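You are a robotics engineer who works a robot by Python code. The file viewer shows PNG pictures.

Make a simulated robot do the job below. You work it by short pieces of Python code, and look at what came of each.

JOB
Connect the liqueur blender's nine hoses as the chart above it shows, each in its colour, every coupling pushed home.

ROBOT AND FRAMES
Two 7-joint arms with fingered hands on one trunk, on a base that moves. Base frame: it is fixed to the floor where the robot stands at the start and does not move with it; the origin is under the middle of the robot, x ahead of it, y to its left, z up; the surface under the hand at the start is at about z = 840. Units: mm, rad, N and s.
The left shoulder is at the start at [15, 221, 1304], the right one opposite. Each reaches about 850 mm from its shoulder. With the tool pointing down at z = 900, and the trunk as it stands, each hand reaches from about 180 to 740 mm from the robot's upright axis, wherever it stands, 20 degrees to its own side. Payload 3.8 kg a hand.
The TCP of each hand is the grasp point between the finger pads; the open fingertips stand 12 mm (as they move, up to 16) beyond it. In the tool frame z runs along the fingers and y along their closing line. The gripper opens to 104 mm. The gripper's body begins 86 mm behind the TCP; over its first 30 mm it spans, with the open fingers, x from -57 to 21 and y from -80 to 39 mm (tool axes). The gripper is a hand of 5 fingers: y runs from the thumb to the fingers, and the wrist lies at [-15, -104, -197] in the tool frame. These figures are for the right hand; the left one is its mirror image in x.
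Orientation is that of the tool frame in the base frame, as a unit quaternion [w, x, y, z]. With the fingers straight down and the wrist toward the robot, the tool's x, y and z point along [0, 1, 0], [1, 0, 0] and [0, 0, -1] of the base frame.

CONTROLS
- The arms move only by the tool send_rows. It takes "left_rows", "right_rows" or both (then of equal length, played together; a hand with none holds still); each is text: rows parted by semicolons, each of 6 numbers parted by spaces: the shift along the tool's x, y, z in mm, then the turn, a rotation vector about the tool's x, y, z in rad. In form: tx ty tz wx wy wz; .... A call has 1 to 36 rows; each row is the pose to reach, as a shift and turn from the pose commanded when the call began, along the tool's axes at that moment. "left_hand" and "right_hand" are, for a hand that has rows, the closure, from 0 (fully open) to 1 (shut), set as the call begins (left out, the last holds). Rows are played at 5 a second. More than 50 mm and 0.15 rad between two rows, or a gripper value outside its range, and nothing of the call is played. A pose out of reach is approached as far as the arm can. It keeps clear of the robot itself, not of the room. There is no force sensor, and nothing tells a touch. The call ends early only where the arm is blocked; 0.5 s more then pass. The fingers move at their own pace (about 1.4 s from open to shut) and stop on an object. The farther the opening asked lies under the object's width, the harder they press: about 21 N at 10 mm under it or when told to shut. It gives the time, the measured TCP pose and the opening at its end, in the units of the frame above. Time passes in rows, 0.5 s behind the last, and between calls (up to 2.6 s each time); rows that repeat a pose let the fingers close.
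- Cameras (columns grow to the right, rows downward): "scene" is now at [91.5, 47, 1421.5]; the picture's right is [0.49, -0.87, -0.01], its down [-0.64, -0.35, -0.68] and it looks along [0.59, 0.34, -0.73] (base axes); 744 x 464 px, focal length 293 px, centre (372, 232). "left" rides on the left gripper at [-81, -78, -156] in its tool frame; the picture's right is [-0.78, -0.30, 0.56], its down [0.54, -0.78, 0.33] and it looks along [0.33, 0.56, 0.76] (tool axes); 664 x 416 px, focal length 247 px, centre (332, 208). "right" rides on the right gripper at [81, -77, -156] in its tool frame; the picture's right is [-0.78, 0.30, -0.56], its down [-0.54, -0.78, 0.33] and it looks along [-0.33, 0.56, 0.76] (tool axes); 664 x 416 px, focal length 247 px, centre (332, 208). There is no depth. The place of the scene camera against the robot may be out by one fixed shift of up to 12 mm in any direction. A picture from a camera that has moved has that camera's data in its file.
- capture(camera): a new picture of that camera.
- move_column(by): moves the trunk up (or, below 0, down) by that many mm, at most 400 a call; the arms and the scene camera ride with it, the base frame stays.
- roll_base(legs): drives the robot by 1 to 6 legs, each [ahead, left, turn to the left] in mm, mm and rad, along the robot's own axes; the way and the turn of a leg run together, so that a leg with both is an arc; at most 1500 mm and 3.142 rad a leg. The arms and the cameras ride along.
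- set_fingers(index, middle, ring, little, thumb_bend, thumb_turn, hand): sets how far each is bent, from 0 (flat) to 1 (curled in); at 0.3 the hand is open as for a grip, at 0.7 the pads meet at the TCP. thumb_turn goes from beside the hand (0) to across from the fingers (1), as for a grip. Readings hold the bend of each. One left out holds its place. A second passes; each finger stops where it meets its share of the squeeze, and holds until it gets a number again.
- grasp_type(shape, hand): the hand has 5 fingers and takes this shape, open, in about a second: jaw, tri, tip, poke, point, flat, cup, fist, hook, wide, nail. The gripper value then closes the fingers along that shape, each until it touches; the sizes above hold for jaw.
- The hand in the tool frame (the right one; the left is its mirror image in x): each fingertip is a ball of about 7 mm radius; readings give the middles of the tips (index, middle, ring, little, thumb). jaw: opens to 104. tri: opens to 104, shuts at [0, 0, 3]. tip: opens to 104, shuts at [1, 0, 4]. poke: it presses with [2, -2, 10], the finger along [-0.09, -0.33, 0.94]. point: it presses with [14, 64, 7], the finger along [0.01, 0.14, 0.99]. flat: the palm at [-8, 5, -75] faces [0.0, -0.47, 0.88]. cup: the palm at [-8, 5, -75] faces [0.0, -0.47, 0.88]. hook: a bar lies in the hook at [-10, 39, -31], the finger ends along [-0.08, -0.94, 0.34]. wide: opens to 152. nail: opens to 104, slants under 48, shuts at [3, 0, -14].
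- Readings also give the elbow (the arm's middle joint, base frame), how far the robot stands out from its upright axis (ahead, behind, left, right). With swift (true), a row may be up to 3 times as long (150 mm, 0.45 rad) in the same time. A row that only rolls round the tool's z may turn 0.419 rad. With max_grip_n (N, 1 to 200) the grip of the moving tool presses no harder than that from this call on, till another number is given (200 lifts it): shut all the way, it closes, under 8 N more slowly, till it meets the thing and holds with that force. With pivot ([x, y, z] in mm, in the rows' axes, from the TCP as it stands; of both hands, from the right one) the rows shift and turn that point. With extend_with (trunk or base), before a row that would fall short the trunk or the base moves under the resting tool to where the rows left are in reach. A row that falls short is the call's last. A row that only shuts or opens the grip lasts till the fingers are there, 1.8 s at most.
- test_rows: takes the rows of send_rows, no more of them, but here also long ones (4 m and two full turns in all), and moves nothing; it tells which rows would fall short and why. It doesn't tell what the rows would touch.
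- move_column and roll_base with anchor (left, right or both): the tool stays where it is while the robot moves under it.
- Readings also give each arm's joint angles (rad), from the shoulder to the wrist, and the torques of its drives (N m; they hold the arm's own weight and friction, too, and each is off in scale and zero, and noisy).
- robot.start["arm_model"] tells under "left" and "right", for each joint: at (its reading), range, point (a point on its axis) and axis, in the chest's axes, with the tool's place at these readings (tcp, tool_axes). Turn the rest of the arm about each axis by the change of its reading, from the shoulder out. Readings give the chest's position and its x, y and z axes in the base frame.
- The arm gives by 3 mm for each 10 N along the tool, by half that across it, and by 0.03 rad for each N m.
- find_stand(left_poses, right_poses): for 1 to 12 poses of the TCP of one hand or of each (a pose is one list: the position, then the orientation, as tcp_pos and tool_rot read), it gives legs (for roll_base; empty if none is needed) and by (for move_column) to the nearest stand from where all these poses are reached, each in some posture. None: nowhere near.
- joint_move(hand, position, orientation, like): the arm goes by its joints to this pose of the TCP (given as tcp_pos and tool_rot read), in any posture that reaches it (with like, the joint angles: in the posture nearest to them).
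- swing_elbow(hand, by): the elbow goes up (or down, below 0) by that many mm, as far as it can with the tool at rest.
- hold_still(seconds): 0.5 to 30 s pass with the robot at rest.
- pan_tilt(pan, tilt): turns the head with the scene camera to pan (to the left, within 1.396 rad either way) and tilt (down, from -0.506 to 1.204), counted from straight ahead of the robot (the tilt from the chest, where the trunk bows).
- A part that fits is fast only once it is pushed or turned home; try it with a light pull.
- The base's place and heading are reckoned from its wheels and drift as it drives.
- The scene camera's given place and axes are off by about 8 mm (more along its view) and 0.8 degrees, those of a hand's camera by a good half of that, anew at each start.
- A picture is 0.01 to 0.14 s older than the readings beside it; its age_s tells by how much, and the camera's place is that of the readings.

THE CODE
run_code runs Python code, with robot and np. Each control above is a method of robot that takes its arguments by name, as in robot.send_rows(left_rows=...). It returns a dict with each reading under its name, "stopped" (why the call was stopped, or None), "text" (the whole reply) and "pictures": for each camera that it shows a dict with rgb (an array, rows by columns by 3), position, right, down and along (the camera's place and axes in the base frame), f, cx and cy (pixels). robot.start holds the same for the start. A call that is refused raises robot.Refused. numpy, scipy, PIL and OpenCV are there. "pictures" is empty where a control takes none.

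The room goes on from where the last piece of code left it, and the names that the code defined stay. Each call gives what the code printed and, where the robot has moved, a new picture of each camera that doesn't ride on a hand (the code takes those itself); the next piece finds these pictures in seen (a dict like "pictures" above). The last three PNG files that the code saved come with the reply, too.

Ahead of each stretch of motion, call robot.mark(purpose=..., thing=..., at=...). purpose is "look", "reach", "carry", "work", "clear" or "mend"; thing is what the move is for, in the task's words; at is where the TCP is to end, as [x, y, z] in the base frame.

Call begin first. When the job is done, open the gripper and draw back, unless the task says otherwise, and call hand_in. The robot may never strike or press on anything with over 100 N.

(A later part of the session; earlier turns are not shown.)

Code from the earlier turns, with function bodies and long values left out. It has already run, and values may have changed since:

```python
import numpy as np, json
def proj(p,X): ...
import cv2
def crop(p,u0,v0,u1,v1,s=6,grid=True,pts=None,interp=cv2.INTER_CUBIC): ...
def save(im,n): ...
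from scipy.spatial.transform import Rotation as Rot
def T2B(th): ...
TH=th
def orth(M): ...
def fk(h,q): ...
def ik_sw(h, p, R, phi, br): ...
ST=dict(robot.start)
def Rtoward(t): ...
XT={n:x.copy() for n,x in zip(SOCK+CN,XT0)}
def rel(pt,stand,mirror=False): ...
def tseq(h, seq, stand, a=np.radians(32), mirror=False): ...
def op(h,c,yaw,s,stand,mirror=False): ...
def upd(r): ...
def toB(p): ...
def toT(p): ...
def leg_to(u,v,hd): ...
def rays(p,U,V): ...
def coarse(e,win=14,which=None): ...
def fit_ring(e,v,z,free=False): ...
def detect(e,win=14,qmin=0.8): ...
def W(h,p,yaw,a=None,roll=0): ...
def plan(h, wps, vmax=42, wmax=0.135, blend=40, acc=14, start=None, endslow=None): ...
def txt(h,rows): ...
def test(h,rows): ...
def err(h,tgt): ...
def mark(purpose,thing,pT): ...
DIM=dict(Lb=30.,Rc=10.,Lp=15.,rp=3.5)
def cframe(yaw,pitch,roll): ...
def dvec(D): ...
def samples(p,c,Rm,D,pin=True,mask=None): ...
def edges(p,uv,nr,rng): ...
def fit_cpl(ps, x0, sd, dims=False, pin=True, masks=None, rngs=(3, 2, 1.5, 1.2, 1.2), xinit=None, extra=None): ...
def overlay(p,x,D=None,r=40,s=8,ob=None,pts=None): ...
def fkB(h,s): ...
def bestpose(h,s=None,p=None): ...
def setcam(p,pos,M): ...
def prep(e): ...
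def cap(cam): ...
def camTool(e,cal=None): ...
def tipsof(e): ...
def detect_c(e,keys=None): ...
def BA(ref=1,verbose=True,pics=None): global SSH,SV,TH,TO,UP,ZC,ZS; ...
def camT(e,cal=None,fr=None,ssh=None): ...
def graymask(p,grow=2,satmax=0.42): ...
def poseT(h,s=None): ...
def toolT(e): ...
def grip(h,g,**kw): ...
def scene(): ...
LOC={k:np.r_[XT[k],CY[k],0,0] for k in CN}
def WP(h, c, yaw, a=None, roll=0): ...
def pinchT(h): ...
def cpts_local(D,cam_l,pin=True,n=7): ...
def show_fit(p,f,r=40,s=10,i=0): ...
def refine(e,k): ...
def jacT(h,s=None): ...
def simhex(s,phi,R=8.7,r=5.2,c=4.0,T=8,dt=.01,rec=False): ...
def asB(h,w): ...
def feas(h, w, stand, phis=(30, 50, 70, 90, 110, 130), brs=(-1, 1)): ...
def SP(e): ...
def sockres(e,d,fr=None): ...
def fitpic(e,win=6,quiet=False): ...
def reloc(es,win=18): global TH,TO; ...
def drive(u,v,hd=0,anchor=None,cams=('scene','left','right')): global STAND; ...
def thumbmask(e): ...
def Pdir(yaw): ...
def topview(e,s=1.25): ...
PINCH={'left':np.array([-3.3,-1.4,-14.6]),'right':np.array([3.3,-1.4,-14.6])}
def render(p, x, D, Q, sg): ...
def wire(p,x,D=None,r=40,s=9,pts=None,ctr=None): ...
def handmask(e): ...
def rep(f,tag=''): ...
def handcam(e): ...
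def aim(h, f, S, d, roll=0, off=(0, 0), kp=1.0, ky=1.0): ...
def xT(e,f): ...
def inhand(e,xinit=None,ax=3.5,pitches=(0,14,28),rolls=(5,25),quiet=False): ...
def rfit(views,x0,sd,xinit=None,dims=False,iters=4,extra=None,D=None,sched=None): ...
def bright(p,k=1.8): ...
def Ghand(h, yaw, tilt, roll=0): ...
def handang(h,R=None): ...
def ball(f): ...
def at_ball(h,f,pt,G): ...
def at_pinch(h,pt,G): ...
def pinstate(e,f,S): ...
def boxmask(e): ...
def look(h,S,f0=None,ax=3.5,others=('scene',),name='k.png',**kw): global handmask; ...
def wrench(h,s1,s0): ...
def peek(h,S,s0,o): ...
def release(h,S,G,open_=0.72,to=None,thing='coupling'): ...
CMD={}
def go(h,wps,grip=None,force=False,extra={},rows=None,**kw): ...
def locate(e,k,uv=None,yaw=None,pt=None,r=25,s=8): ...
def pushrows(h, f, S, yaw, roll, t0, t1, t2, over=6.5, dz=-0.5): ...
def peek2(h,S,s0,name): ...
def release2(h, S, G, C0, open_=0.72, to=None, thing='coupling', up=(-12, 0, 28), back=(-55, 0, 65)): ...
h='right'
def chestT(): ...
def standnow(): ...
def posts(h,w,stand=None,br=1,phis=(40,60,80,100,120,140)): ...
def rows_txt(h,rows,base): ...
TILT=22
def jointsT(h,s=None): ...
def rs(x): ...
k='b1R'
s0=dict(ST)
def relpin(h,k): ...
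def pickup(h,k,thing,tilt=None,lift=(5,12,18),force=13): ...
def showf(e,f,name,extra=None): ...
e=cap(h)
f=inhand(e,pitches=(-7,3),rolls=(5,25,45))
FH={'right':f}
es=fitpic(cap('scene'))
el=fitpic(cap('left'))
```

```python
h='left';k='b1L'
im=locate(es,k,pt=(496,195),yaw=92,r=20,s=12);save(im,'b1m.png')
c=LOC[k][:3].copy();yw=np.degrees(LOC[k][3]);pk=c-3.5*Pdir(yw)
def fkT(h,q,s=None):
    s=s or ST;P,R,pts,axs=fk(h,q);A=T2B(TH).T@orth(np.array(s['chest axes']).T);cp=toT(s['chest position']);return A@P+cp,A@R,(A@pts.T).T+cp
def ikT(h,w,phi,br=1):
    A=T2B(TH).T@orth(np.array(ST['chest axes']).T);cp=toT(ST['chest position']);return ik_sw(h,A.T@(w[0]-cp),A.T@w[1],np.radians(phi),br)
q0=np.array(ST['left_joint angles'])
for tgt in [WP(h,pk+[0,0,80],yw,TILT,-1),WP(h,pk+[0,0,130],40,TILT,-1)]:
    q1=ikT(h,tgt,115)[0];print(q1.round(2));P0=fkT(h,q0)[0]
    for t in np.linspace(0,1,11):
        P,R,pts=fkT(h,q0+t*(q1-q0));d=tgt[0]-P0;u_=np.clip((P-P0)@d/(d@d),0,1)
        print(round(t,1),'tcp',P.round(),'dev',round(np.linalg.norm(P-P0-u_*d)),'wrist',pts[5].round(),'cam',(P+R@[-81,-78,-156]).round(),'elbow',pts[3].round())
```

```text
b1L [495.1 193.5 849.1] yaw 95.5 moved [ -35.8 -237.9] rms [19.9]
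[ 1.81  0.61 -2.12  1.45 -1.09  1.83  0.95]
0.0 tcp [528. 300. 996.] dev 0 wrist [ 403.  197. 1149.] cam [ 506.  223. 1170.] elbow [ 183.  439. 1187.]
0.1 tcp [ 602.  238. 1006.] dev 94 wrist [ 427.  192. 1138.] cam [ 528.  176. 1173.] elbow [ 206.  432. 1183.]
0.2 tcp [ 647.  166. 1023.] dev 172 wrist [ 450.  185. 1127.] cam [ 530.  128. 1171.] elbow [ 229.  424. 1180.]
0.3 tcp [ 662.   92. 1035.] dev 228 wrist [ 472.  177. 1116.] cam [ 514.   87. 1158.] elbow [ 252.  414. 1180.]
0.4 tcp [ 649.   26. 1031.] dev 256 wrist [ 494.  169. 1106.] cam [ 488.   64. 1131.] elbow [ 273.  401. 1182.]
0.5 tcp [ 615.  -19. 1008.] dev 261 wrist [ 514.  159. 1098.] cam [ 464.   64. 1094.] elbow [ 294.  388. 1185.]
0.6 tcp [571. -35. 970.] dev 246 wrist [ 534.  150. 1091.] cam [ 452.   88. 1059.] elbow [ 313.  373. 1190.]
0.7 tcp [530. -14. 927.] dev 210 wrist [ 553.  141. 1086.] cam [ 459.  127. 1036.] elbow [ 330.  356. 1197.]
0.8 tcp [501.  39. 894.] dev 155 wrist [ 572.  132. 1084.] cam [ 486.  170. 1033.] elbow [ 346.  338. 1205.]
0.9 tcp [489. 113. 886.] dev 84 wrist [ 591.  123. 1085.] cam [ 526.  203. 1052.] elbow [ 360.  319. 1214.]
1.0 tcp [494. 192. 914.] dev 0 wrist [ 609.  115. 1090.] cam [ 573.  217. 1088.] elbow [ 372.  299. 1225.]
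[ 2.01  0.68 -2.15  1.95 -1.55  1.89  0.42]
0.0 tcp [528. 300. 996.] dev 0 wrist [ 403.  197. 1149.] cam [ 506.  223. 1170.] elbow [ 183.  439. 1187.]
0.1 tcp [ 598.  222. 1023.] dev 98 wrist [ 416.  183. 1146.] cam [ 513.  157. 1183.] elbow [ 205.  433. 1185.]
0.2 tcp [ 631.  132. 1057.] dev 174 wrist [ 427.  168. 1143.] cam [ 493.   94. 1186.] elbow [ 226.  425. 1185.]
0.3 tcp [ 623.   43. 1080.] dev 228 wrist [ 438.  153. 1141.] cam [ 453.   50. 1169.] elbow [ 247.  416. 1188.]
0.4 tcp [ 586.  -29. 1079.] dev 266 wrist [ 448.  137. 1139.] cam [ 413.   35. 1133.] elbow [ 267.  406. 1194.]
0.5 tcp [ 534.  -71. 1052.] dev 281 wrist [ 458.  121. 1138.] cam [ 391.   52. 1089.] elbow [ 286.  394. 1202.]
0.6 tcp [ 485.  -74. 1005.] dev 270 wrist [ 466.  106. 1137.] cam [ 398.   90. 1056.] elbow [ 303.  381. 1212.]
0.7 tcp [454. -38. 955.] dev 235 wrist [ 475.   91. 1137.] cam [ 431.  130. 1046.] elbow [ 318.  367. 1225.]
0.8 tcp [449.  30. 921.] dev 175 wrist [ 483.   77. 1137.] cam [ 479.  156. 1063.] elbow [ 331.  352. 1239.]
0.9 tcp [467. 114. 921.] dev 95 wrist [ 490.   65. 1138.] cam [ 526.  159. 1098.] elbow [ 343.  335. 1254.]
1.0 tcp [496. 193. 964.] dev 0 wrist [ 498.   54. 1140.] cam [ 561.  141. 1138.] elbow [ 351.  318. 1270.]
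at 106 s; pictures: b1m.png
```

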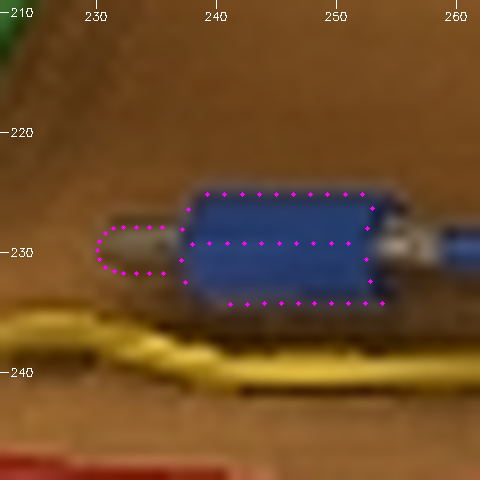

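```python
tgt=WP(h,pk+[0,0,75],yw,TILT,-1);q1=ikT(h,tgt,115)[0]
def jpath(h,q0,q1,tgt,dmid=np.zeros(7),n=200):
    L=[fkT(h,q0+t*(q1-q0)+np.sin(np.pi*t)*dmid)[:2] for t in np.linspace(0,1,n)];P0,R0_=poseT(h)
    e0=(P0-L[0][0],Rot.from_matrix(R0_@L[0][1].T).as_rotvec());e1=(tgt[0]-L[-1][0],Rot.from_matrix(tgt[1]@L[-1][1].T).as_rotvec())
    return [(p+(1-t)*e0[0]+t*e1[0],Rot.from_rotvec((1-t)*e0[1]+t*e1[1]).as_matrix()@R) for t,(p,R) in zip(np.linspace(0,1,n),L)]
L=jpath(h,q0,q1,tgt,np.array([0.05,0.1,0,0.22,0,0,0]),n=25)
rows=plan(h,L[1:]+[WP(h,pk+[0,0,28],yw,TILT,-1)],vmax=46,wmax=.142,blend=12,acc=18);print(len(rows))
for r_ in rows[::3]:print(r_[0].round(),(r_[0]+r_[1]@[15,-104,-197]).round(),(r_[0]+r_[1]@[-81,-77,-156]).round())
if len(rows)<=36:print(robot.test_rows(left_rows=txt(h,rows))['text'])
```

```text
37
[533. 297. 996.] [ 403.  198. 1148.] [ 506.  221. 1170.]
[ 582.  238. 1013.] [ 409.  190. 1146.] [ 511.  177. 1180.]
[ 613.  163. 1038.] [ 417.  180. 1142.] [ 499.  128. 1188.]
[ 618.   91. 1058.] [ 426.  171. 1138.] [ 475.   88. 1186.]
[ 603.   28. 1067.] [ 438.  163. 1133.] [ 446.   63. 1172.]
[ 574.  -19. 1060.] [ 452.  155. 1127.] [ 419.   55. 1146.]
[ 540.  -46. 1036.] [ 470.  148. 1120.] [ 403.   64. 1114.]
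[507. -50. 997.] [ 491.  141. 1111.] [ 402.   88. 1080.]
[482. -28. 953.] [ 515.  135. 1102.] [ 419.  123. 1053.]
[470.  20. 912.] [ 541.  129. 1093.] [ 453.  162. 1040.]
[472.  90. 888.] [ 569.  123. 1086.] [ 500.  195. 1046.]
[487. 169. 899.] [ 600.  117. 1085.] [ 555.  214. 1073.]
[494. 192. 862.] [ 608.  115. 1038.] [ 572.  216. 1036.]
at 106 s; pictures: none, as the robot has not moved
```

```python
tgt=WP(h,pk+[0,-25,95],yw-10,TILT-8,-1);q1=ikT(h,tgt,115)[0]
L=jpath(h,q0,q1,tgt,np.array([0.08,0.1,0,0.2,0,0,0]),n=25)
rows=plan(h,L[1:-1]+[WP(h,pk+[0,-6,65],yw-2,TILT-2,-1),WP(h,pk+[0,0,30],yw,TILT,-1)],vmax=47,wmax=.145,blend=25,acc=20);print(len(rows))
for r_ in rows[::3]+rows[-1:]:print(r_[0].round(),(r_[0]+r_[1]@[15,-104,-197]).round(),(r_[0]+r_[1]@[-81,-77,-156]).round(),(r_[0]+r_[1]@[58,40,-30]).round())
if len(rows)<=36:print(robot.test_rows(left_rows=txt(h,rows))['text'])
A=np.array([[float(x) for x in r_.split()] for r_ in txt(h,rows).split(';')]);print(np.linalg.norm(np.diff(A[:,:3],axis=0),axis=1).max(),np.linalg.norm(np.diff(A[:,3:],axis=0),axis=1).max())
```

```text
38
[534. 297. 997.] [ 403.  198. 1149.] [ 506.  221. 1171.] [471. 340. 988.]
[ 584.  237. 1019.] [ 410.  189. 1150.] [ 511.  176. 1185.] [ 541.  299. 1004.]
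[ 615.  164. 1050.] [ 417.  180. 1151.] [ 499.  126. 1197.] [ 601.  239. 1037.]
[ 621.   94. 1076.] [ 426.  170. 1152.] [ 474.   86. 1199.] [ 636.  169. 1073.]
[ 608.   32. 1091.] [ 436.  161. 1151.] [ 445.   60. 1188.] [ 646.   96. 1105.]
[ 581.  -18. 1090.] [ 449.  153. 1149.] [ 418.   51. 1165.] [ 634.   27. 1122.]
[ 548.  -49. 1071.] [ 465.  144. 1146.] [ 402.   57. 1135.] [ 604.  -30. 1120.]
[ 517.  -60. 1038.] [ 483.  136. 1141.] [ 400.   79. 1102.] [ 565.  -69. 1097.]
[491. -47. 996.] [ 504.  127. 1134.] [ 415.  110. 1076.] [ 522.  -83. 1056.]
[476. -11. 954.] [ 528.  119. 1127.] [ 447.  145. 1061.] [ 485.  -66. 1007.]
[473.  47. 922.] [ 553.  110. 1121.] [ 491.  177. 1062.] [459. -18. 962.]
[483. 119. 916.] [ 579.  101. 1116.] [ 544.  196. 1081.] [448.  55. 940.]
[494. 190. 876.] [ 608.  114. 1052.] [ 572.  215. 1049.] [459. 122. 883.]
[494. 192. 864.] [ 608.  115. 1040.] [ 572.  216. 1038.] [460. 124. 871.]
33.1944739376903 0.4332972420867688
at 106 s; pictures: none, as the robot has not moved
```

```python
print(robot.test_rows(left_rows=txt(h,rows[1:-1:1][:35]+rows[-1:]))['text'])
print(robot.test_rows(left_rows=txt(h,rows[:26]))['text'])
print([round(float(Rot.from_matrix(poseT(h)[1].T@r_[1]).magnitude()),2) for r_ in rows])
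print(np.linalg.norm(np.diff(A[:,3:],axis=0),axis=1).round(2))
```

```text
every row is in reach
left fingertips at the last pose, as now bent (base frame): [[405.0, 307.0, 878.0], [437.0, 297.0, 905.0], [447.0, 280.0, 907.0], [453.0, 269.0, 909.0], [447.0, 323.0, 879.0]]
every row is in reach
left fingertips at the last pose, as now bent (base frame): [[466.0, 79.0, 1000.0], [472.0, 114.0, 1026.0], [485.0, 118.0, 1039.0], [494.0, 120.0, 1048.0], [477.0, 121.0, 989.0]]
[0.04, 0.13, 0.27, 0.41, 0.55, 0.69, 0.83, 0.97, 1.11, 1.25, 1.38, 1.52, 1.66, 1.8, 1.94, 2.07, 2.21, 2.35, 2.49, 2.63, 2.77, 2.91, 3.05, 3.1, 2.96, 2.82, 2.68, 2.53, 2.39, 2.26, 2.12, 1.99, 1.86, 1.74, 1.66, 1.66, 1.67, 1.68]
[0.09 0.14 0.14 0.14 0.14 0.14 0.14 0.14 0.14 0.14 0.14 0.14 0.14 0.14 0.14 0.14 0.14 0.14 0.14 0.14 0.14 0.14 0.14 0.14 0.14 0.14 0.14 0.15 0.15 0.16 0.18
 0.2  0.24 0.34 0.43 0.18 0.04]
at 106 s; pictures: scene
```

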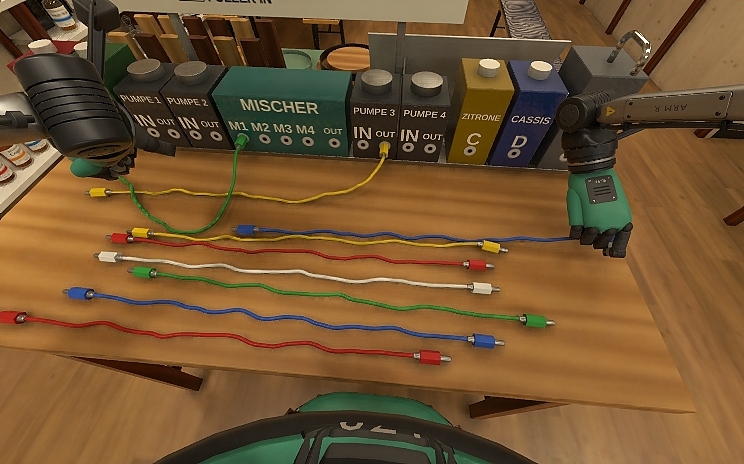

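```python
mark('reach','blue hose coupling',pk)
go(h,L[1:17],vmax=47,wmax=.14,blend=25,acc=20)
go(h,L[17:-1]+[WP(h,pk+[0,-6,68],yw-2,TILT-2,-1),WP(h,pk+[0,0,28],yw,TILT,-1)],vmax=44,wmax=.135,blend=25,acc=14)
e=fitpic(cap(h));im=locate(e,k,r=40,s=8);relpin(h,k)
save(np.concatenate([im,crop(bright(e['p'],1.3),230,130,443,343,3)[:640,:640]if False else cv2.resize(crop(bright(e['p'],1.3),230,130,444,344,3),(640,640))],1),'b1n.png')
```

```text
left 27 rows; err [1.  1.  2.2] [-0.05 -0.24  0.02] sum [1.  1.4 4. ] width 28.6 q [ 1.87  0.95 -2.02  1.98 -0.41  0.61  1.35] elbow [ 308.  377. 1232.]
left 16 rows; err [-4.   0.3 -0.8] [-0.07  0.18  0.35] sum [-3.   1.7  3.2] width 28.6 q [ 1.81  0.52 -2.28  1.4  -1.03  1.68  0.9 ] elbow [ 382.  280. 1217.]
  no sockets
b1L [497.2 192.1 849.1] yaw 93.6 moved [ 2.2 -1.4] rms [13.5]
coupling from pinch: ahead 1.9 left -6.0 up -27.2; yaw diff -2.2
at 116 s; pictures: scene, b1n.png
```

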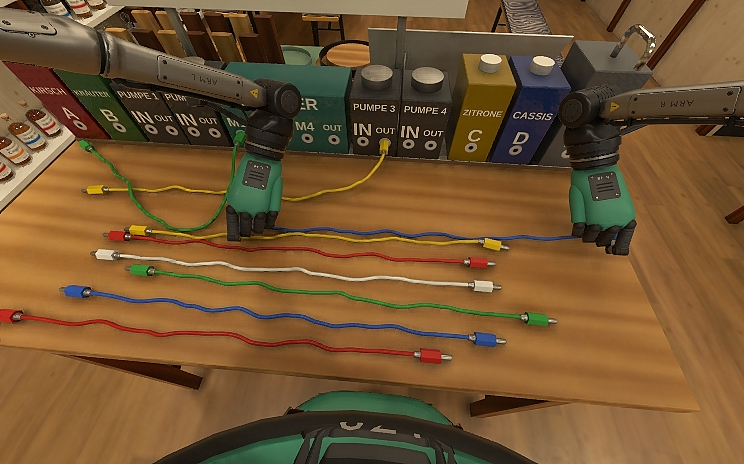

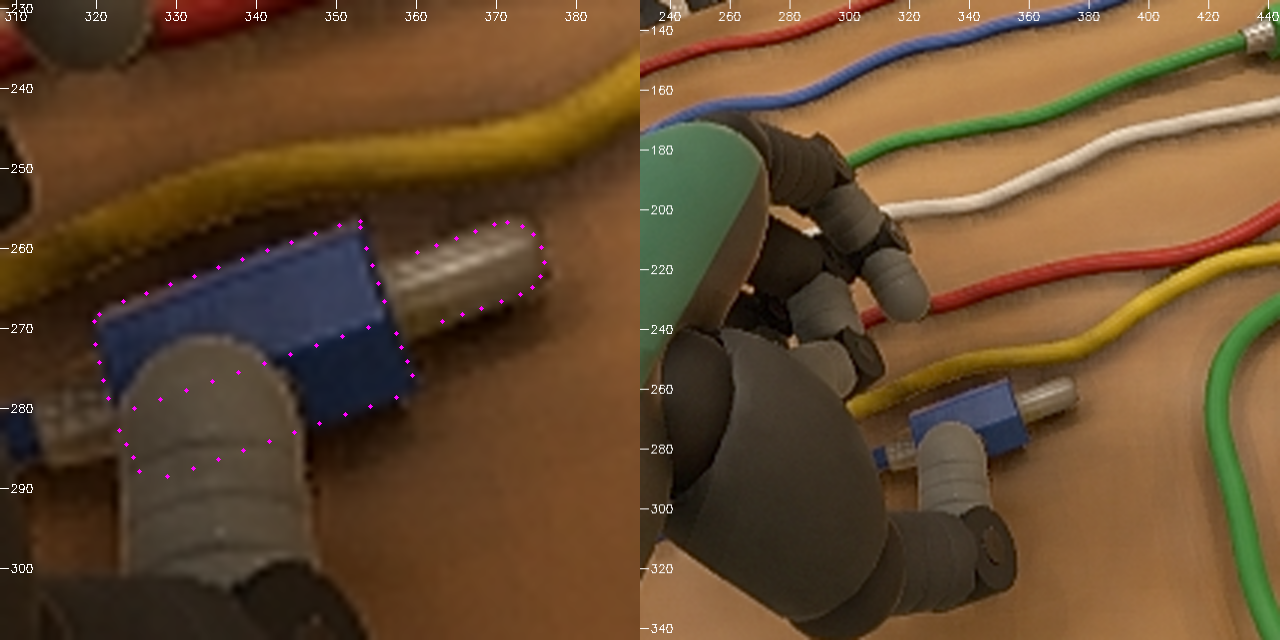

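```python
def sweep(h,k,dist,thing,dyaw=0,zs=6.5,zend=3,tilt=None):
    tilt=TILT if tilt is None else tilt
    c=LOC[k][:3].copy();yw=np.degrees(LOC[k][3]);pk=c-3.5*Pdir(yw);n=Pdir(yw+90);n=n*np.sign(n[0])*np.sign(dist);dist=abs(dist)
    mark('reach',thing,pk+dist*n)
    rows=plan(h,[WP(h,pk+[0,0,20],yw,tilt,-1),WP(h,pk+[0,0,zs],yw,tilt,-1)],vmax=12,acc=7,blend=4)
    rows+=plan(h,[WP(h,pk+dist*.55*n+[0,0,zs-.5],yw+dyaw*.3,tilt,-1),WP(h,pk+(dist+6)*n+[0,0,zend],yw+dyaw,tilt,-1)],start=rows[-1],vmax=10,acc=5,blend=8)
    rows+=plan(h,[WP(h,pk+dist*n+[0,0,zend],yw+dyaw,tilt,-1)],start=rows[-1],vmax=6,acc=5)
    go(h,None,rows=rows)
    e=fitpic(cap(h),quiet=True);im=locate(e,k,pt=(c+dist*n)[:2],yaw=yw+dyaw,r=40,s=8);relpin(h,k);return e,im
def wide(e,im,name):
    save(np.concatenate([im,cv2.resize(crop(bright(e['p'],1.3),226,140,440,354,3),(im.shape[0],im.shape[0]))],1),name)
e,im=sweep(h,k,33,'blue hose coupling',-5);wide(e,im,'b1o.png')
```

```text
left 12 rows; err [ 2.5 -2.3 -1.4] [-0.12 -0.35 -0.15] sum [-0.5 -0.6  1.8] width 28.6 q [ 1.71  0.39 -2.28  1.17 -1.1   1.7   0.72] elbow [ 397.  244. 1192.]
b1L [533.1 190.2 849.1] yaw 80.1 moved [35.8 -1.9] rms [11.]
coupling from pinch: ahead 2.0 left 0.3 up -1.2; yaw diff -8.4
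at 119 s; pictures: scene, b1o.png
```

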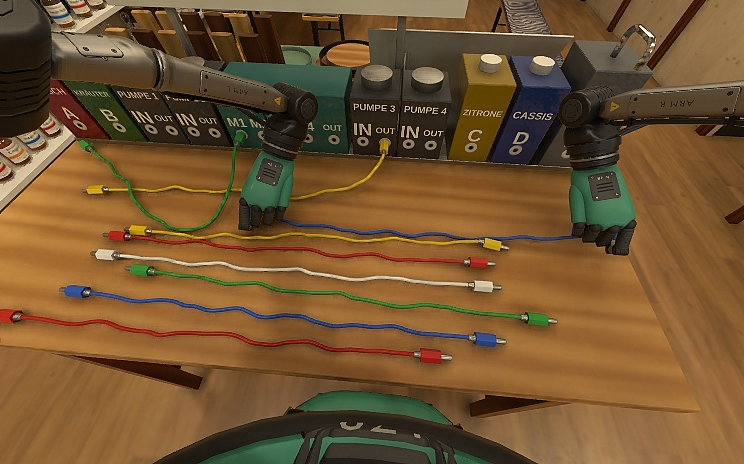

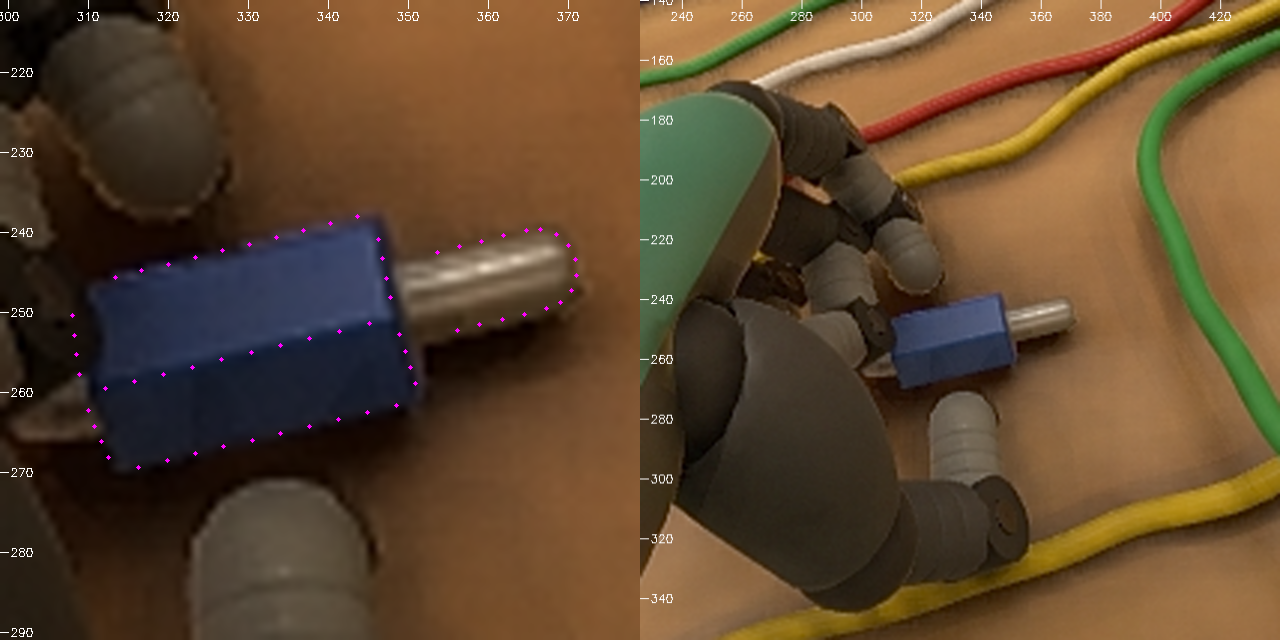

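```python
def settle(h,k,thing,tilt=None,dz=-2.0,ax=3.5):
    tilt=TILT if tilt is None else tilt
    c=LOC[k][:3].copy();yw=np.degrees(LOC[k][3]);pk=c-ax*Pdir(yw);mark('reach',thing,pk)
    go(h,[WP(h,pk+[0,0,dz],yw,tilt,-1)],vmax=12,acc=5,wmax=.08);relpin(h,k)
settle(h,k,'blue hose coupling')
e,f=pickup(h,k,'blue hose coupling');showf(e,f,'b1p.png')
```

```text
left 4 rows; err [-0.1  1.1  2.7] [-0.21 -0.01  0.37] sum [-0.6  0.5  4.5] width 28.6 q [ 1.72  0.38 -2.29  1.23 -1.17  1.69  0.65] elbow [ 396.  245. 1195.]
coupling from pinch: ahead 2.3 left -0.3 up -0.7; yaw diff -0.4
width 15.5 tips [-2.9, 12.9, -13.7] [-3.0, -17.2, -15.5] [0.74, 0.95, 0.97, 0.98, 0.5, 1.0]
left 3 rows; err [0.2 1.2 0.5] [0.04 0.02 0.06] sum [-0.4  1.7  5. ] width 14.3 q [ 1.76  0.4  -2.28  1.26 -1.16  1.72  0.66] elbow [ 398.  247. 1204.]
 lifted: width 14.3 [-2.5, 12.7, -12.9] [-2.7, -17.4, -15.3]
   starts: [(13.1, -2, 65), (13.1, -2, 65), (13.2, -2, 5), (13.2, -2, 5), (13.2, -2, 5), (13.2, -2, 5)]
hand tip [33.   0.5 -1.8] [ 3.1  0.5 -0.7] ypr [ 0.  -2.2 65.5] sd [0.1 0.2 0.4] [0.3 0.5 0.4] rms [13.2]
at 122 s; pictures: scene, b1p.png
```

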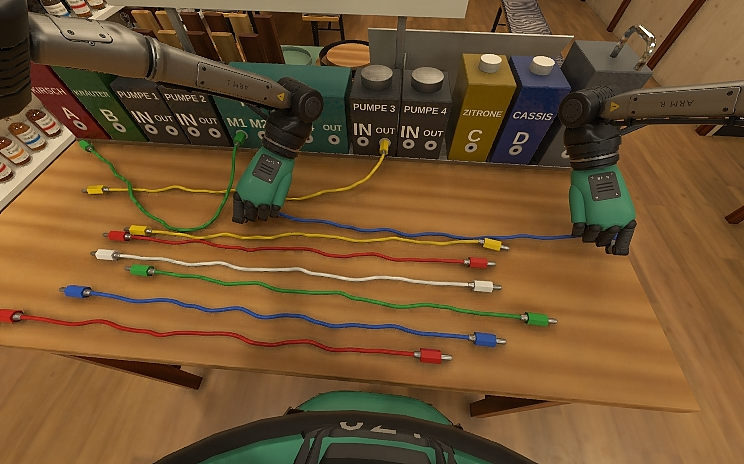

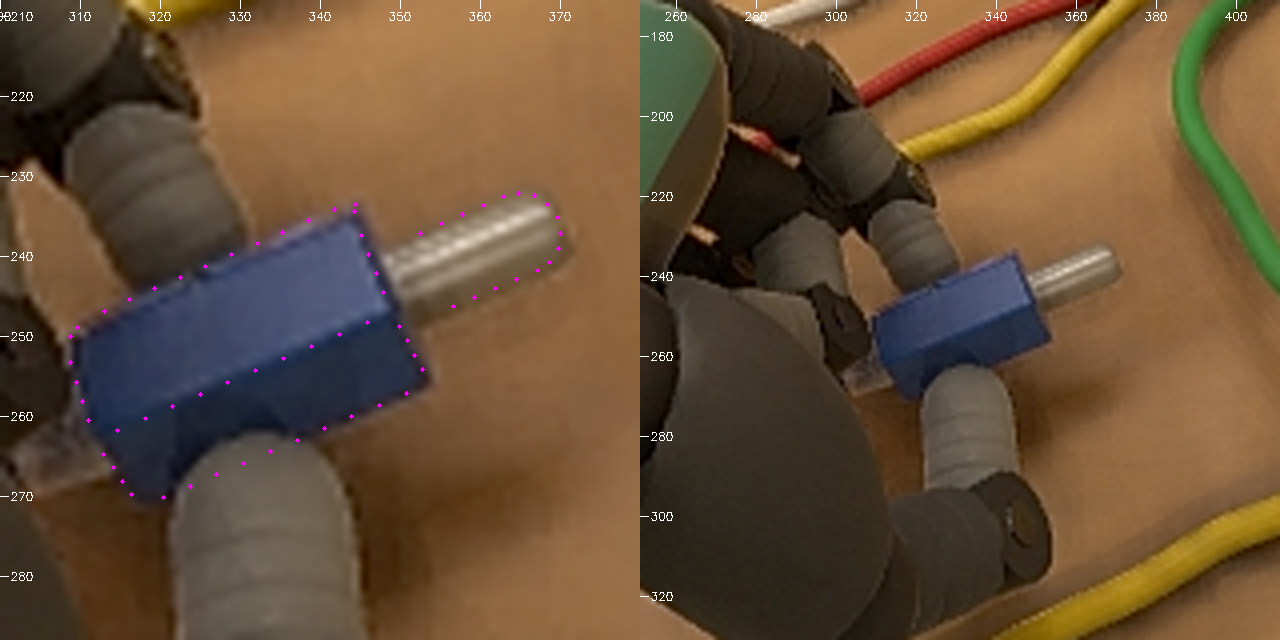

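```python
def resample(rows,start,n):
    L=[start]+list(rows);out=[]
    for x in np.arange(1,n+1)/n*len(rows):
        i=min(int(np.floor(x)),len(rows)-1);t=x-i;(p0,R0_),(p1,R1)=L[i],L[i+1]
        out.append((p0+t*(p1-p0),R0_@Rot.from_rotvec(t*Rot.from_matrix(R0_.T@R1).as_rotvec()).as_matrix()))
    return out
def go2(RW,grips={},extra={},force=False):
    n=max(len(r) for r in RW.values());assert n<=36,n
    RW={h:(r if len(r)==n else resample(r,poseT(h),n)) for h,r in RW.items()};a={h+'_rows':txt(h,r) for h,r in RW.items()}
    t=robot.test_rows(**a)['text'].split('\n')[0]
    if not t.startswith('every row') and not force:raise RuntimeError(t)
    a.update(extra);a.update({h+'_hand':float(g) for h,g in grips.items()});r=upd(robot.send_rows(**a))
    for h in RW:
        e_=err(h,RW[h][-1]);CMD[h]=CMD.get(h,0)+e_[0];print(h,n,'rows; err',*e_,'sum',CMD[h].round(1),'width',ST[h+'_width'],'q',np.round(ST[h+'_joint angles'],2))
    return r
grip(h,1.0,max_grip_n=13)
FH['left']=f;S=XT['M4'].copy();pc=pinchT(h);G=Ghand(h,0,22,0)
mark('carry','blue hose coupling',S+[-17,0,0])
rl=plan(h,[WP(h,pc+[6,-3,28],74,TILT,-1),WP(h,[590,150,905],38,TILT),at_ball(h,f,S+[-42,3,4],Ghand(h,4,22,0)),at_ball(h,f,S+[-15,0,0],G)],vmax=30,acc=10,blend=30,endslow=(10,6))
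rr=plan('right',[WP('right',[535,-425,895],-82,TILT,-1),WP('right',[555,-395,900],-65,TILT,-1)],vmax=30)
go2({'left':rl,'right':rr})
def look2(h,S,f0,name,**kw):
    kw.setdefault('pitches',(np.degrees(f0['x'][4]),np.degrees(f0['x'][4])+12));kw.setdefault('rolls',(5,30))
    f=look(h,S,f0,others=(),name=name,**kw);e=f['e'];p=camT(e);q=proj(p,S)
    save(np.concatenate([wire(bright(p,1.5),xT(e,f),None,40,8,pts=proj(p,S)),crop(bright(p,1.3),q[0]-80,q[1]-60,q[0]+80,q[1]+100,4,pts=q)],1),name);FH[h]=f;return f
f=look2(h,S,f,'b1q.png')
```

```text
width 12.0 tips [-2.5, 12.7, -12.9] [-2.6, -15.6, -14.5] [0.73, 0.99, 1.0, 1.0, 0.5, 1.0]
left 15 rows; err [-0.6 -2.2 -1.8] [0.11 0.17 0.12] sum [-1.  -0.5  3.2] width 10.9 q [ 1.82  0.33 -2.24  1.47 -1.94  1.45 -0.21]
right 15 rows; err [-0.7 -0.2 -0.5] [0.15 0.16 0.12] sum [ 0.2 -0.6 -1.5] width 17.8 q [ 1.84  0.58 -2.28  1.39 -1.42  1.75  0.39]
  left sockets ['M3', 'MO'] rms 0.02 dp [-0.5 -0.9  0.2] [ 0.9 -0.   0.6]
hand tip [33.5  0.1  1.8] [ 3.6  0.7 -0. ] ypr [-1.   3.5 16.9] sd [0.1 0.1 0.3] [0.2 0.3 0.5] rms [16.7] 
  tip-socket [-12.4  -1.7   2. ] pin yaw,pitch [-1.  10.3] pinch-socket [-45.5  -1.9  -3.1] hand [ 0.1 21.8 -0.2]
at 126 s; pictures: scene, b1q.png
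```

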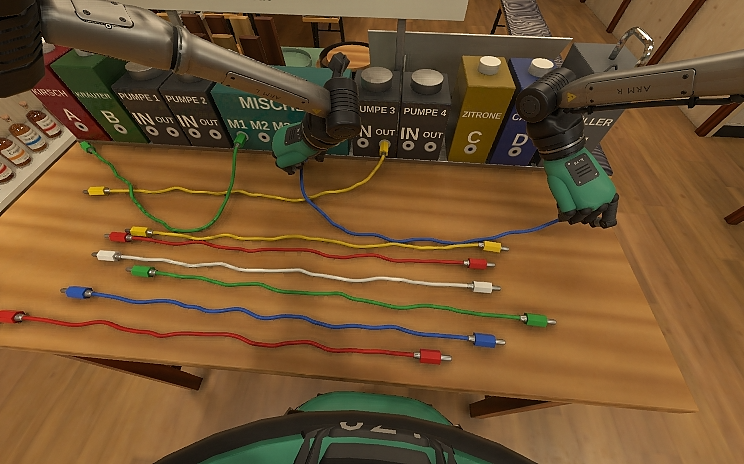

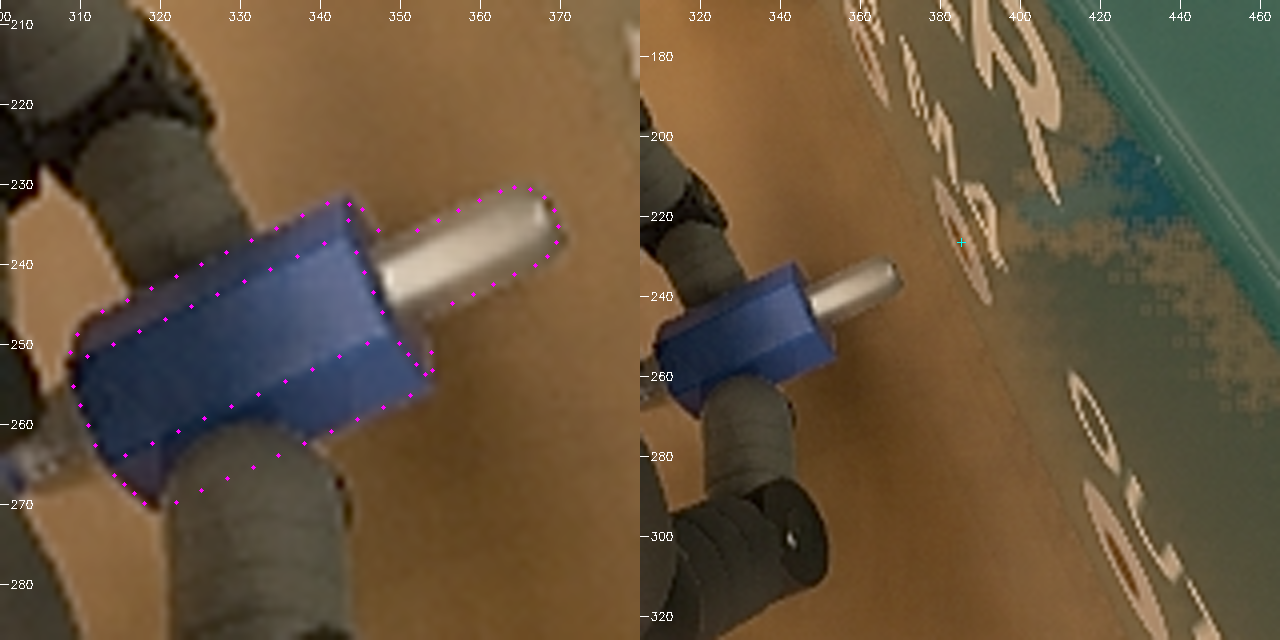

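```python
def enter(h,f,S,yaw,tilt,roll,thing,name,dz=-0.7,dv=0,depth=0.5):
    global s0,C0
    s0=dict(ST);C0=CMD[h].copy();mark('work',thing,S+[-17,0,0]);G=Ghand(h,yaw,tilt,roll)
    go(h,[at_ball(h,f,S+[-8,dv,dz],G),at_ball(h,f,S+[depth,dv,dz],G)],vmax=5,acc=3,blend=4)
    e=fitpic(cap(h),quiet=True);pinstate(e,f,S);print(wrench(h,ST,s0),ST[h+'_fingertips'][0],ST[h+'_fingertips'][4]);C0=CMD[h].copy()
    p=camT(e);x=xT(e,f);q=proj(p,x[:3]+cframe(*x[3:])[:,0]*7)
    save(np.concatenate([crop(bright(p,1.5),q[0]-40,q[1]-40,q[0]+40,q[1]+40,8,pts=proj(p,S))[:640,:640],wire(bright(p,1.5),x,None,40,8)],1),name);return e
e=enter(h,f,S,1,23,0,'blue hose coupling','b1r.png')
```

```text
left 5 rows; err [-3.6  1.4 -0.6] [ 0.28  0.27 -0.32] sum [-4.6  0.9  2.6] width 10.8 q [ 1.79  0.31 -2.24  1.39 -1.94  1.44 -0.23] elbow [ 405.  220. 1215.]
  tip-socket [ 0.7  0.8 -1.7] pin yaw,pitch [-0.4 11.2] pinch-socket [-32.3   0.3  -7.3] hand [ 0.7 22.8 -0.3]
[6.9 0.2 0.7] [-2.6, 11.6, -13.2] [-2.0, -14.5, -16.7]
at 127 s; pictures: scene, b1r.png
```

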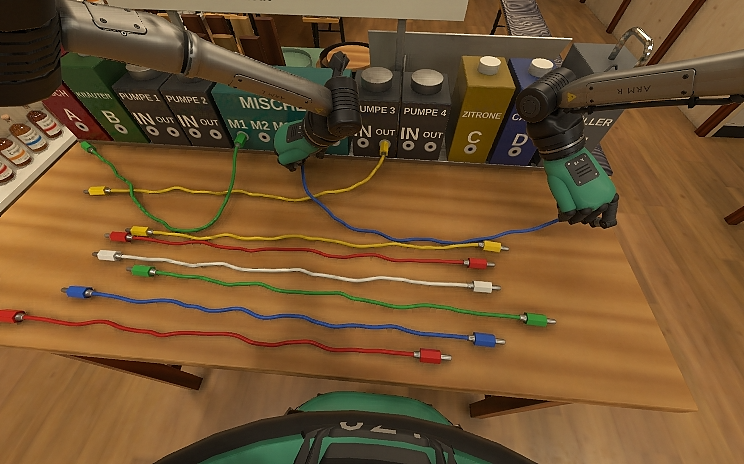

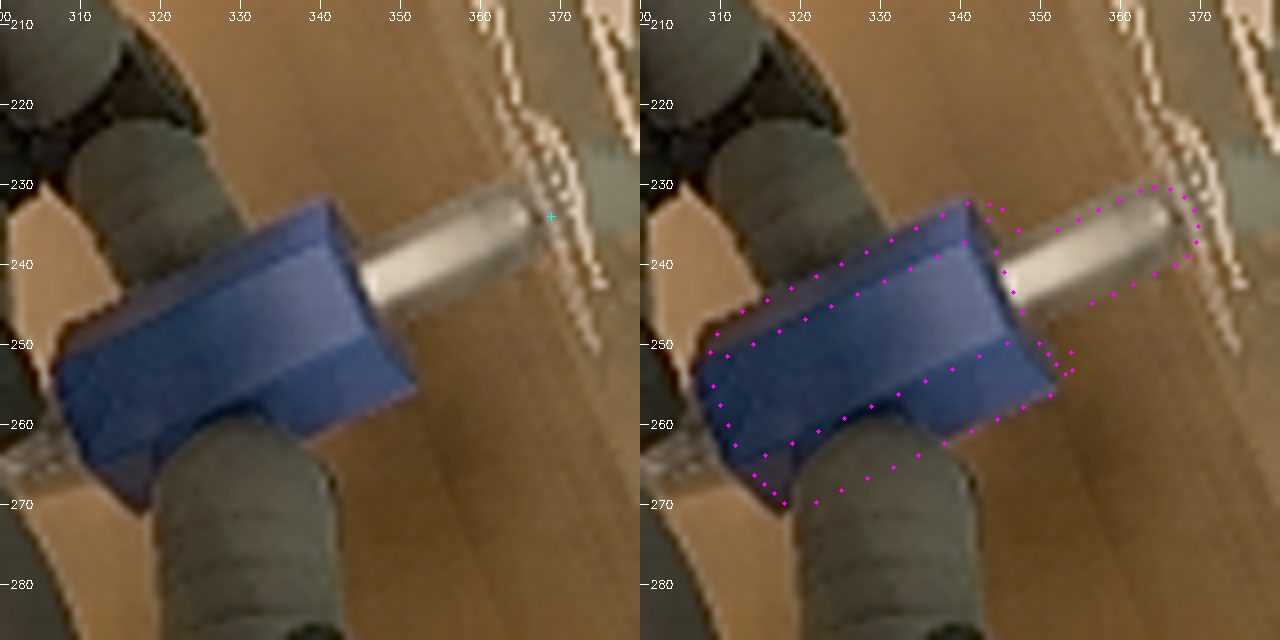

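```python
print(DIM)
e1=f['e'];p=handcam(e1);m=handmask(e1)|boxmask(e1);ims=[]
for pt in(-4,3.5,11):
    x0=f['x'].copy();x0[4]=np.radians(pt)
    g=rfit([(p,m,'left')],x0,np.array([5,3,5.,.25,.002,2]),xinit=x0,iters=3);tip=g['x'][:3]+cframe(*g['x'][3:])[:,0]*30;print(pt,g['x'][:3].round(1),np.degrees(g['x'][3:]).round(1),np.round(g['rms'],2),tip.round(1))
    ims.append(wire(bright(p,1.5),g['x'],None,36,7))
save(np.concatenate(ims,1),'b1s.png')
```

```text
{'Lb': 28.0, 'Rc': 9.24, 'Lp': 16.0, 'rp': 3.55}
-4 [ 2.8  1.5 -1.9] [ 2.4 -3.9 17.2] [18.43] [32.7  2.7 -3.9]
3.5 [ 3.6  0.7 -0.1] [-1.   3.5 16.9] [16.58] [33.5  0.1  1.8]
11 [ 5.  -0.9  3.2] [-4.1 10.8 16.1] [18.29] [34.4 -3.   8.8]
at 127 s; pictures: b1s.png
```

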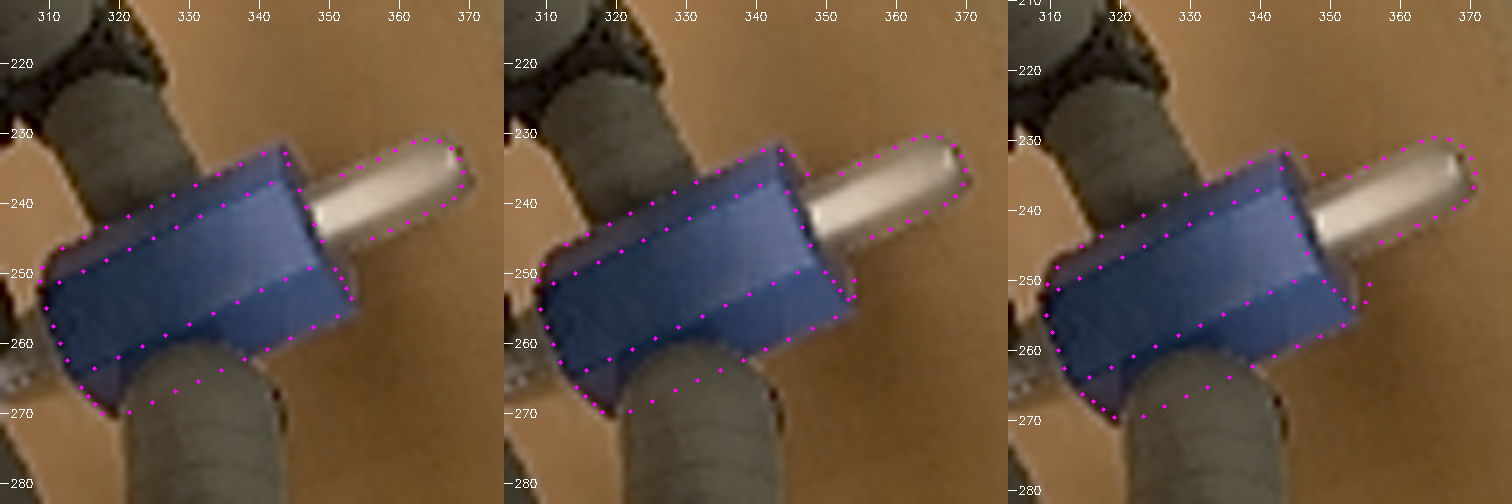

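```python
es=fitpic(cap('scene'));ps=camT(es);ims=[];pe=handcam(e);m=handmask(e)|boxmask(e)
q=proj(ps,S-[40,0,0]);ims=[crop(bright(ps,1.8),q[0]-14,q[1]-14,q[0]+14,q[1]+14,18)];ims2=[crop(bright(e['p'],1.6),285,225,348,288,8)]
for pt in(-4,3.5,11):
    x0=f['x'].copy();x0[4]=np.radians(pt)
    g=rfit([(p,handmask(e1)|boxmask(e1),'left')],x0,np.array([5,3,5.,.25,.002,2]),xinit=x0,iters=3);g['x'][0]-=1.3
    x=xT(e,g);Rm=cframe(*x[3:]);pts=np.array([x[:3]+Rm[:,0]*d for d in(-14,-22,-30,-40)])
    ims.append(crop(bright(ps,1.8),q[0]-14,q[1]-14,q[0]+14,q[1]+14,18,pts=proj(ps,pts)))
print([i.shape for i in ims])
save(np.concatenate([np.concatenate(ims[:2],1),np.concatenate(ims[2:],1)],0),'b1t.png')
save(crop(bright(e['p'],1.6),345,205,395,265,16,pts=proj(camT(e),S)),'b1u.png')
```

```text
scene sockets ['A', 'B', '1I', '1O', '2I', '2O', 'M2', '3I', '4I', '4O', 'C', 'D'] rms 0.03 dp [-0.8  0.1  0.2] [-0.5  0.9  0.3]
[(504, 504, 3), (504, 504, 3), (504, 504, 3), (504, 504, 3)]
at 127 s; pictures: b1t.png, b1u.png
```

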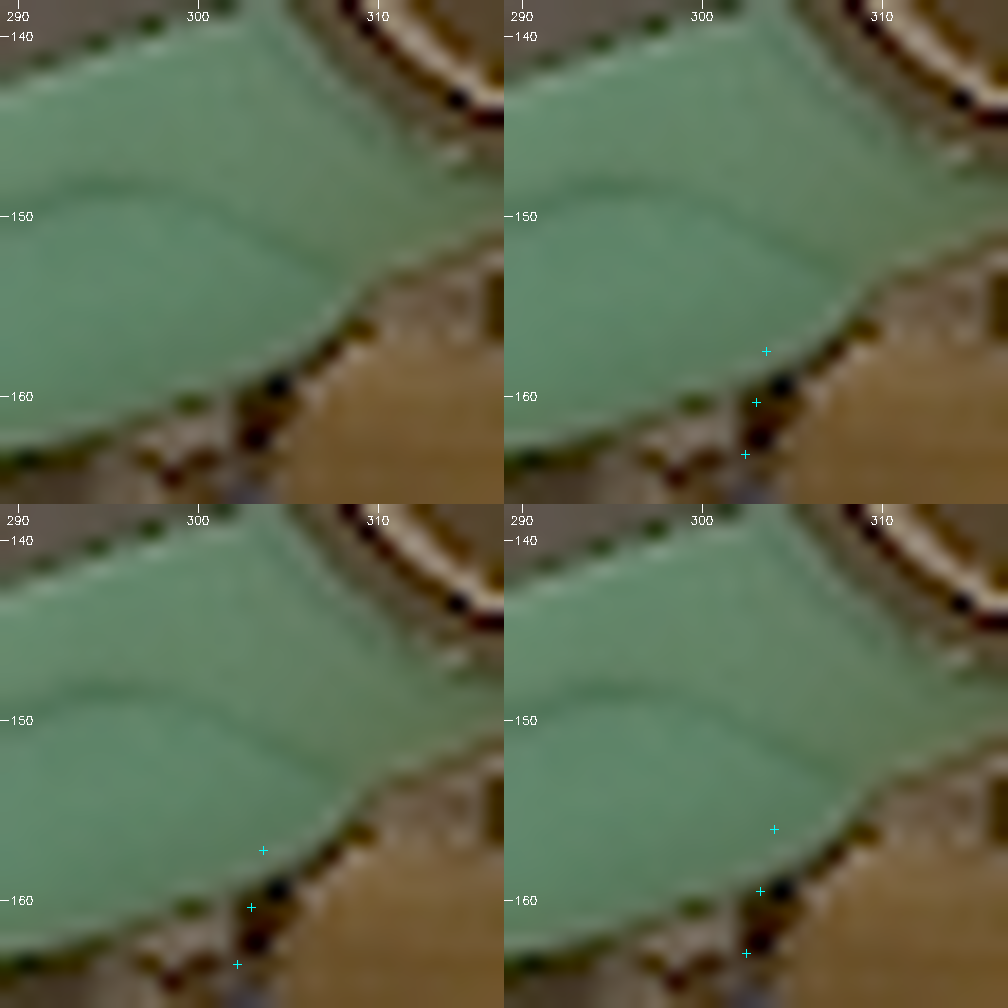

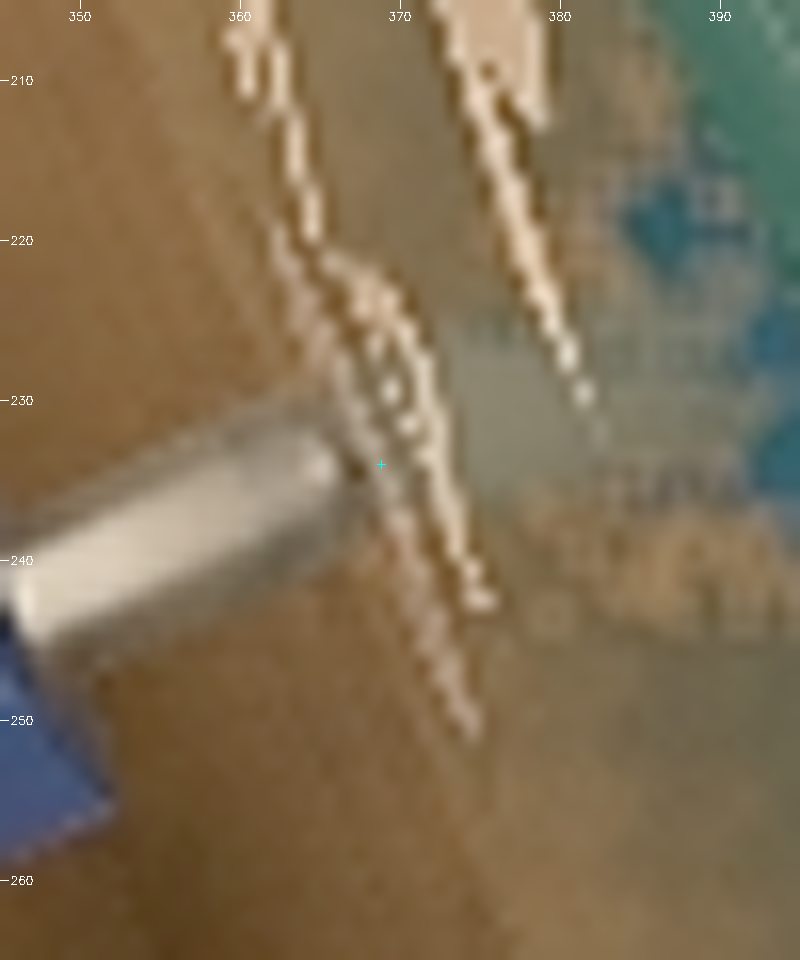

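```python
mark('mend','blue hose coupling',S+[-30,0,0]);G=Ghand(h,1,23,0);off=np.array([-2.5,0,0])
rows=[at_ball(h,f,S+off+d,G) for d in([-4.5,.6,-1.5],[-6,-.2,.5],[-5,-.6,1.3],[-2,-.6,1.3],[0.8,-.6,1.3])]
go(h,None,rows=rows)
def chk(h,f,S,name):
    e=fitpic(cap(h),quiet=True);pinstate(e,f,S);print(wrench(h,ST,s0),ST[h+'_fingertips'][0],ST[h+'_fingertips'][4])
    p=camT(e);x=xT(e,f);q=proj(p,x[:3]+cframe(*x[3:])[:,0]*7)
    save(np.concatenate([crop(bright(p,1.5),q[0]-40,q[1]-40,q[0]+40,q[1]+40,8,pts=proj(p,S))[:640,:640],wire(bright(p,1.5),x,None,40,8)],1),name);return e
e=chk(h,f,S,'b1v.png')
```

```text
left 5 rows; err [2.7 0.4 1.4] [-0.18 -0.31  0.21] sum [-1.9  1.3  4. ] width 10.8 q [ 1.79  0.31 -2.23  1.39 -1.94  1.44 -0.22] elbow [ 408.  220. 1219.]
  tip-socket [ 4.2 -0.8  2.6] pin yaw,pitch [ 0.2 11.8] pinch-socket [-28.7  -1.6  -3.3] hand [ 1.2 23.3  0.2]
[2.9 1.4 0.1] [-2.6, 11.6, -13.2] [-3.7, -13.3, -15.0]
at 129 s; pictures: scene, b1v.png
```

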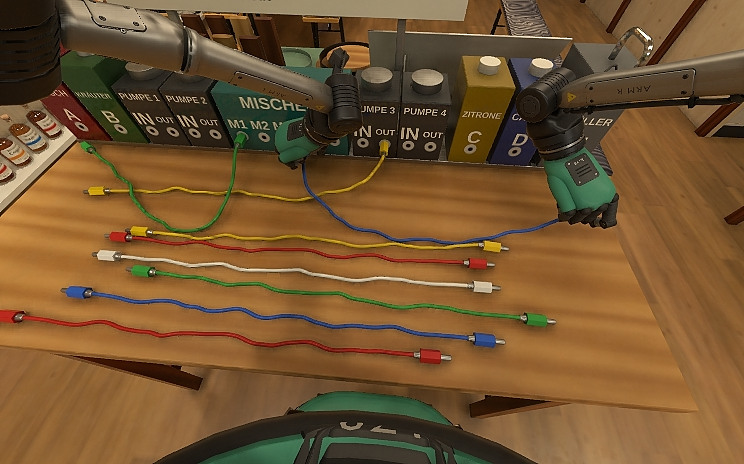

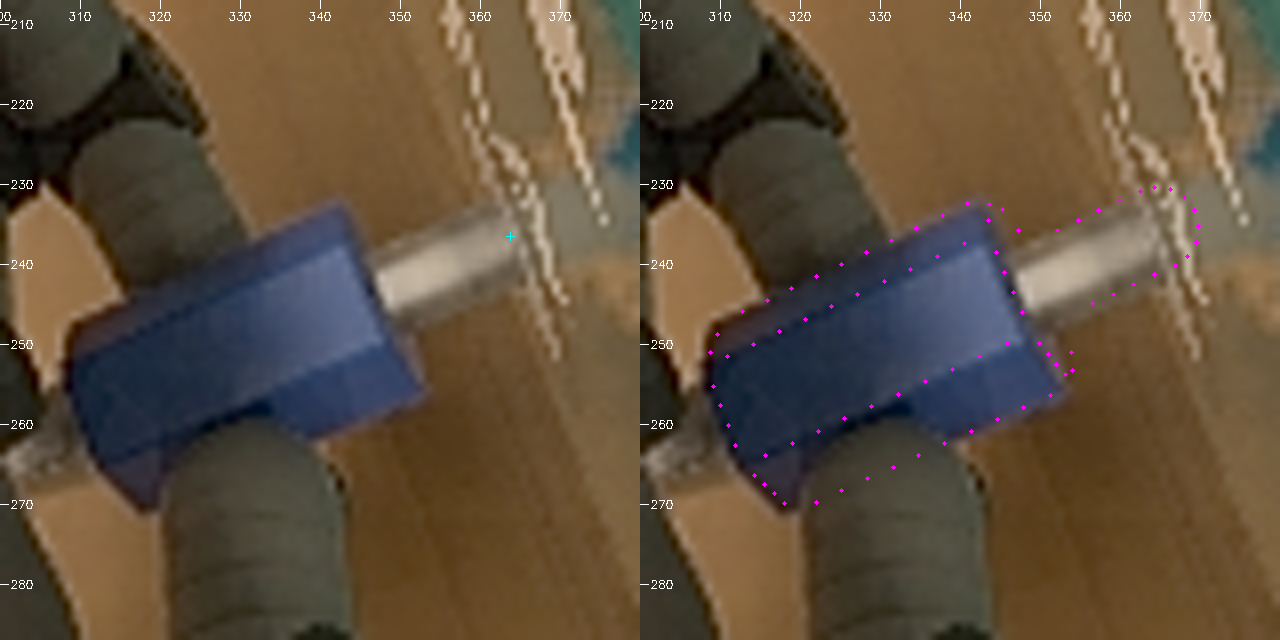

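```python
def pushrows(h,f,S,yaw,roll,t0,t1,t2,over=14,dz=0.5,dv=0):
    # tip is in the hole: level (t1) while advancing, push home, end leaning t2 to see
    rows=[at_ball(h,f,S+[d,dv,dz],Ghand(h,yaw,t,roll)) for d,t in((3,(t0+t1)/2),(6.5,t1),(11,t1),(12.5+over*.25,t1),(12.5+over*.55,t1),(12.5+over*.8,t1))]
    pc=rows[-1][0]+rows[-1][1]@PINCH[h]
    n=max(2,int(np.ceil(abs(t2-t1)/7.5)));rows+=[at_pinch(h,pc+[over*.2*min(1,1.5*(i+1)/n),0,0],Ghand(h,yaw,t1+(t2-t1)*(i+1)/n,roll)) for i in range(n)]
    return rows
C0=CMD[h].copy();mark('work','blue hose coupling',S+[-15,0,0])
go(h,None,rows=pushrows(h,f,S,1,0,23,15,28),grip=1.0,extra=dict(max_grip_n=200))
e=peek2(h,S,s0,'b1w.png')
```

```text
left 8 rows; err [-8.3 -0.6  0.9] [0.04 0.2  0.35] sum [-10.2   0.7   4.9] width 10.1 q [ 1.75  0.29 -2.21  1.33 -2.02  1.42 -0.19] elbow [ 403.  216. 1208.]
pinch-socket [-12.2  -1.9  -0.5] force [23.3  2.3  0.9] w 10.1 [-4.2, 11.6, -12.1] [0.4, -12.4, -18.0]
at 131 s; pictures: scene, b1w.png
```

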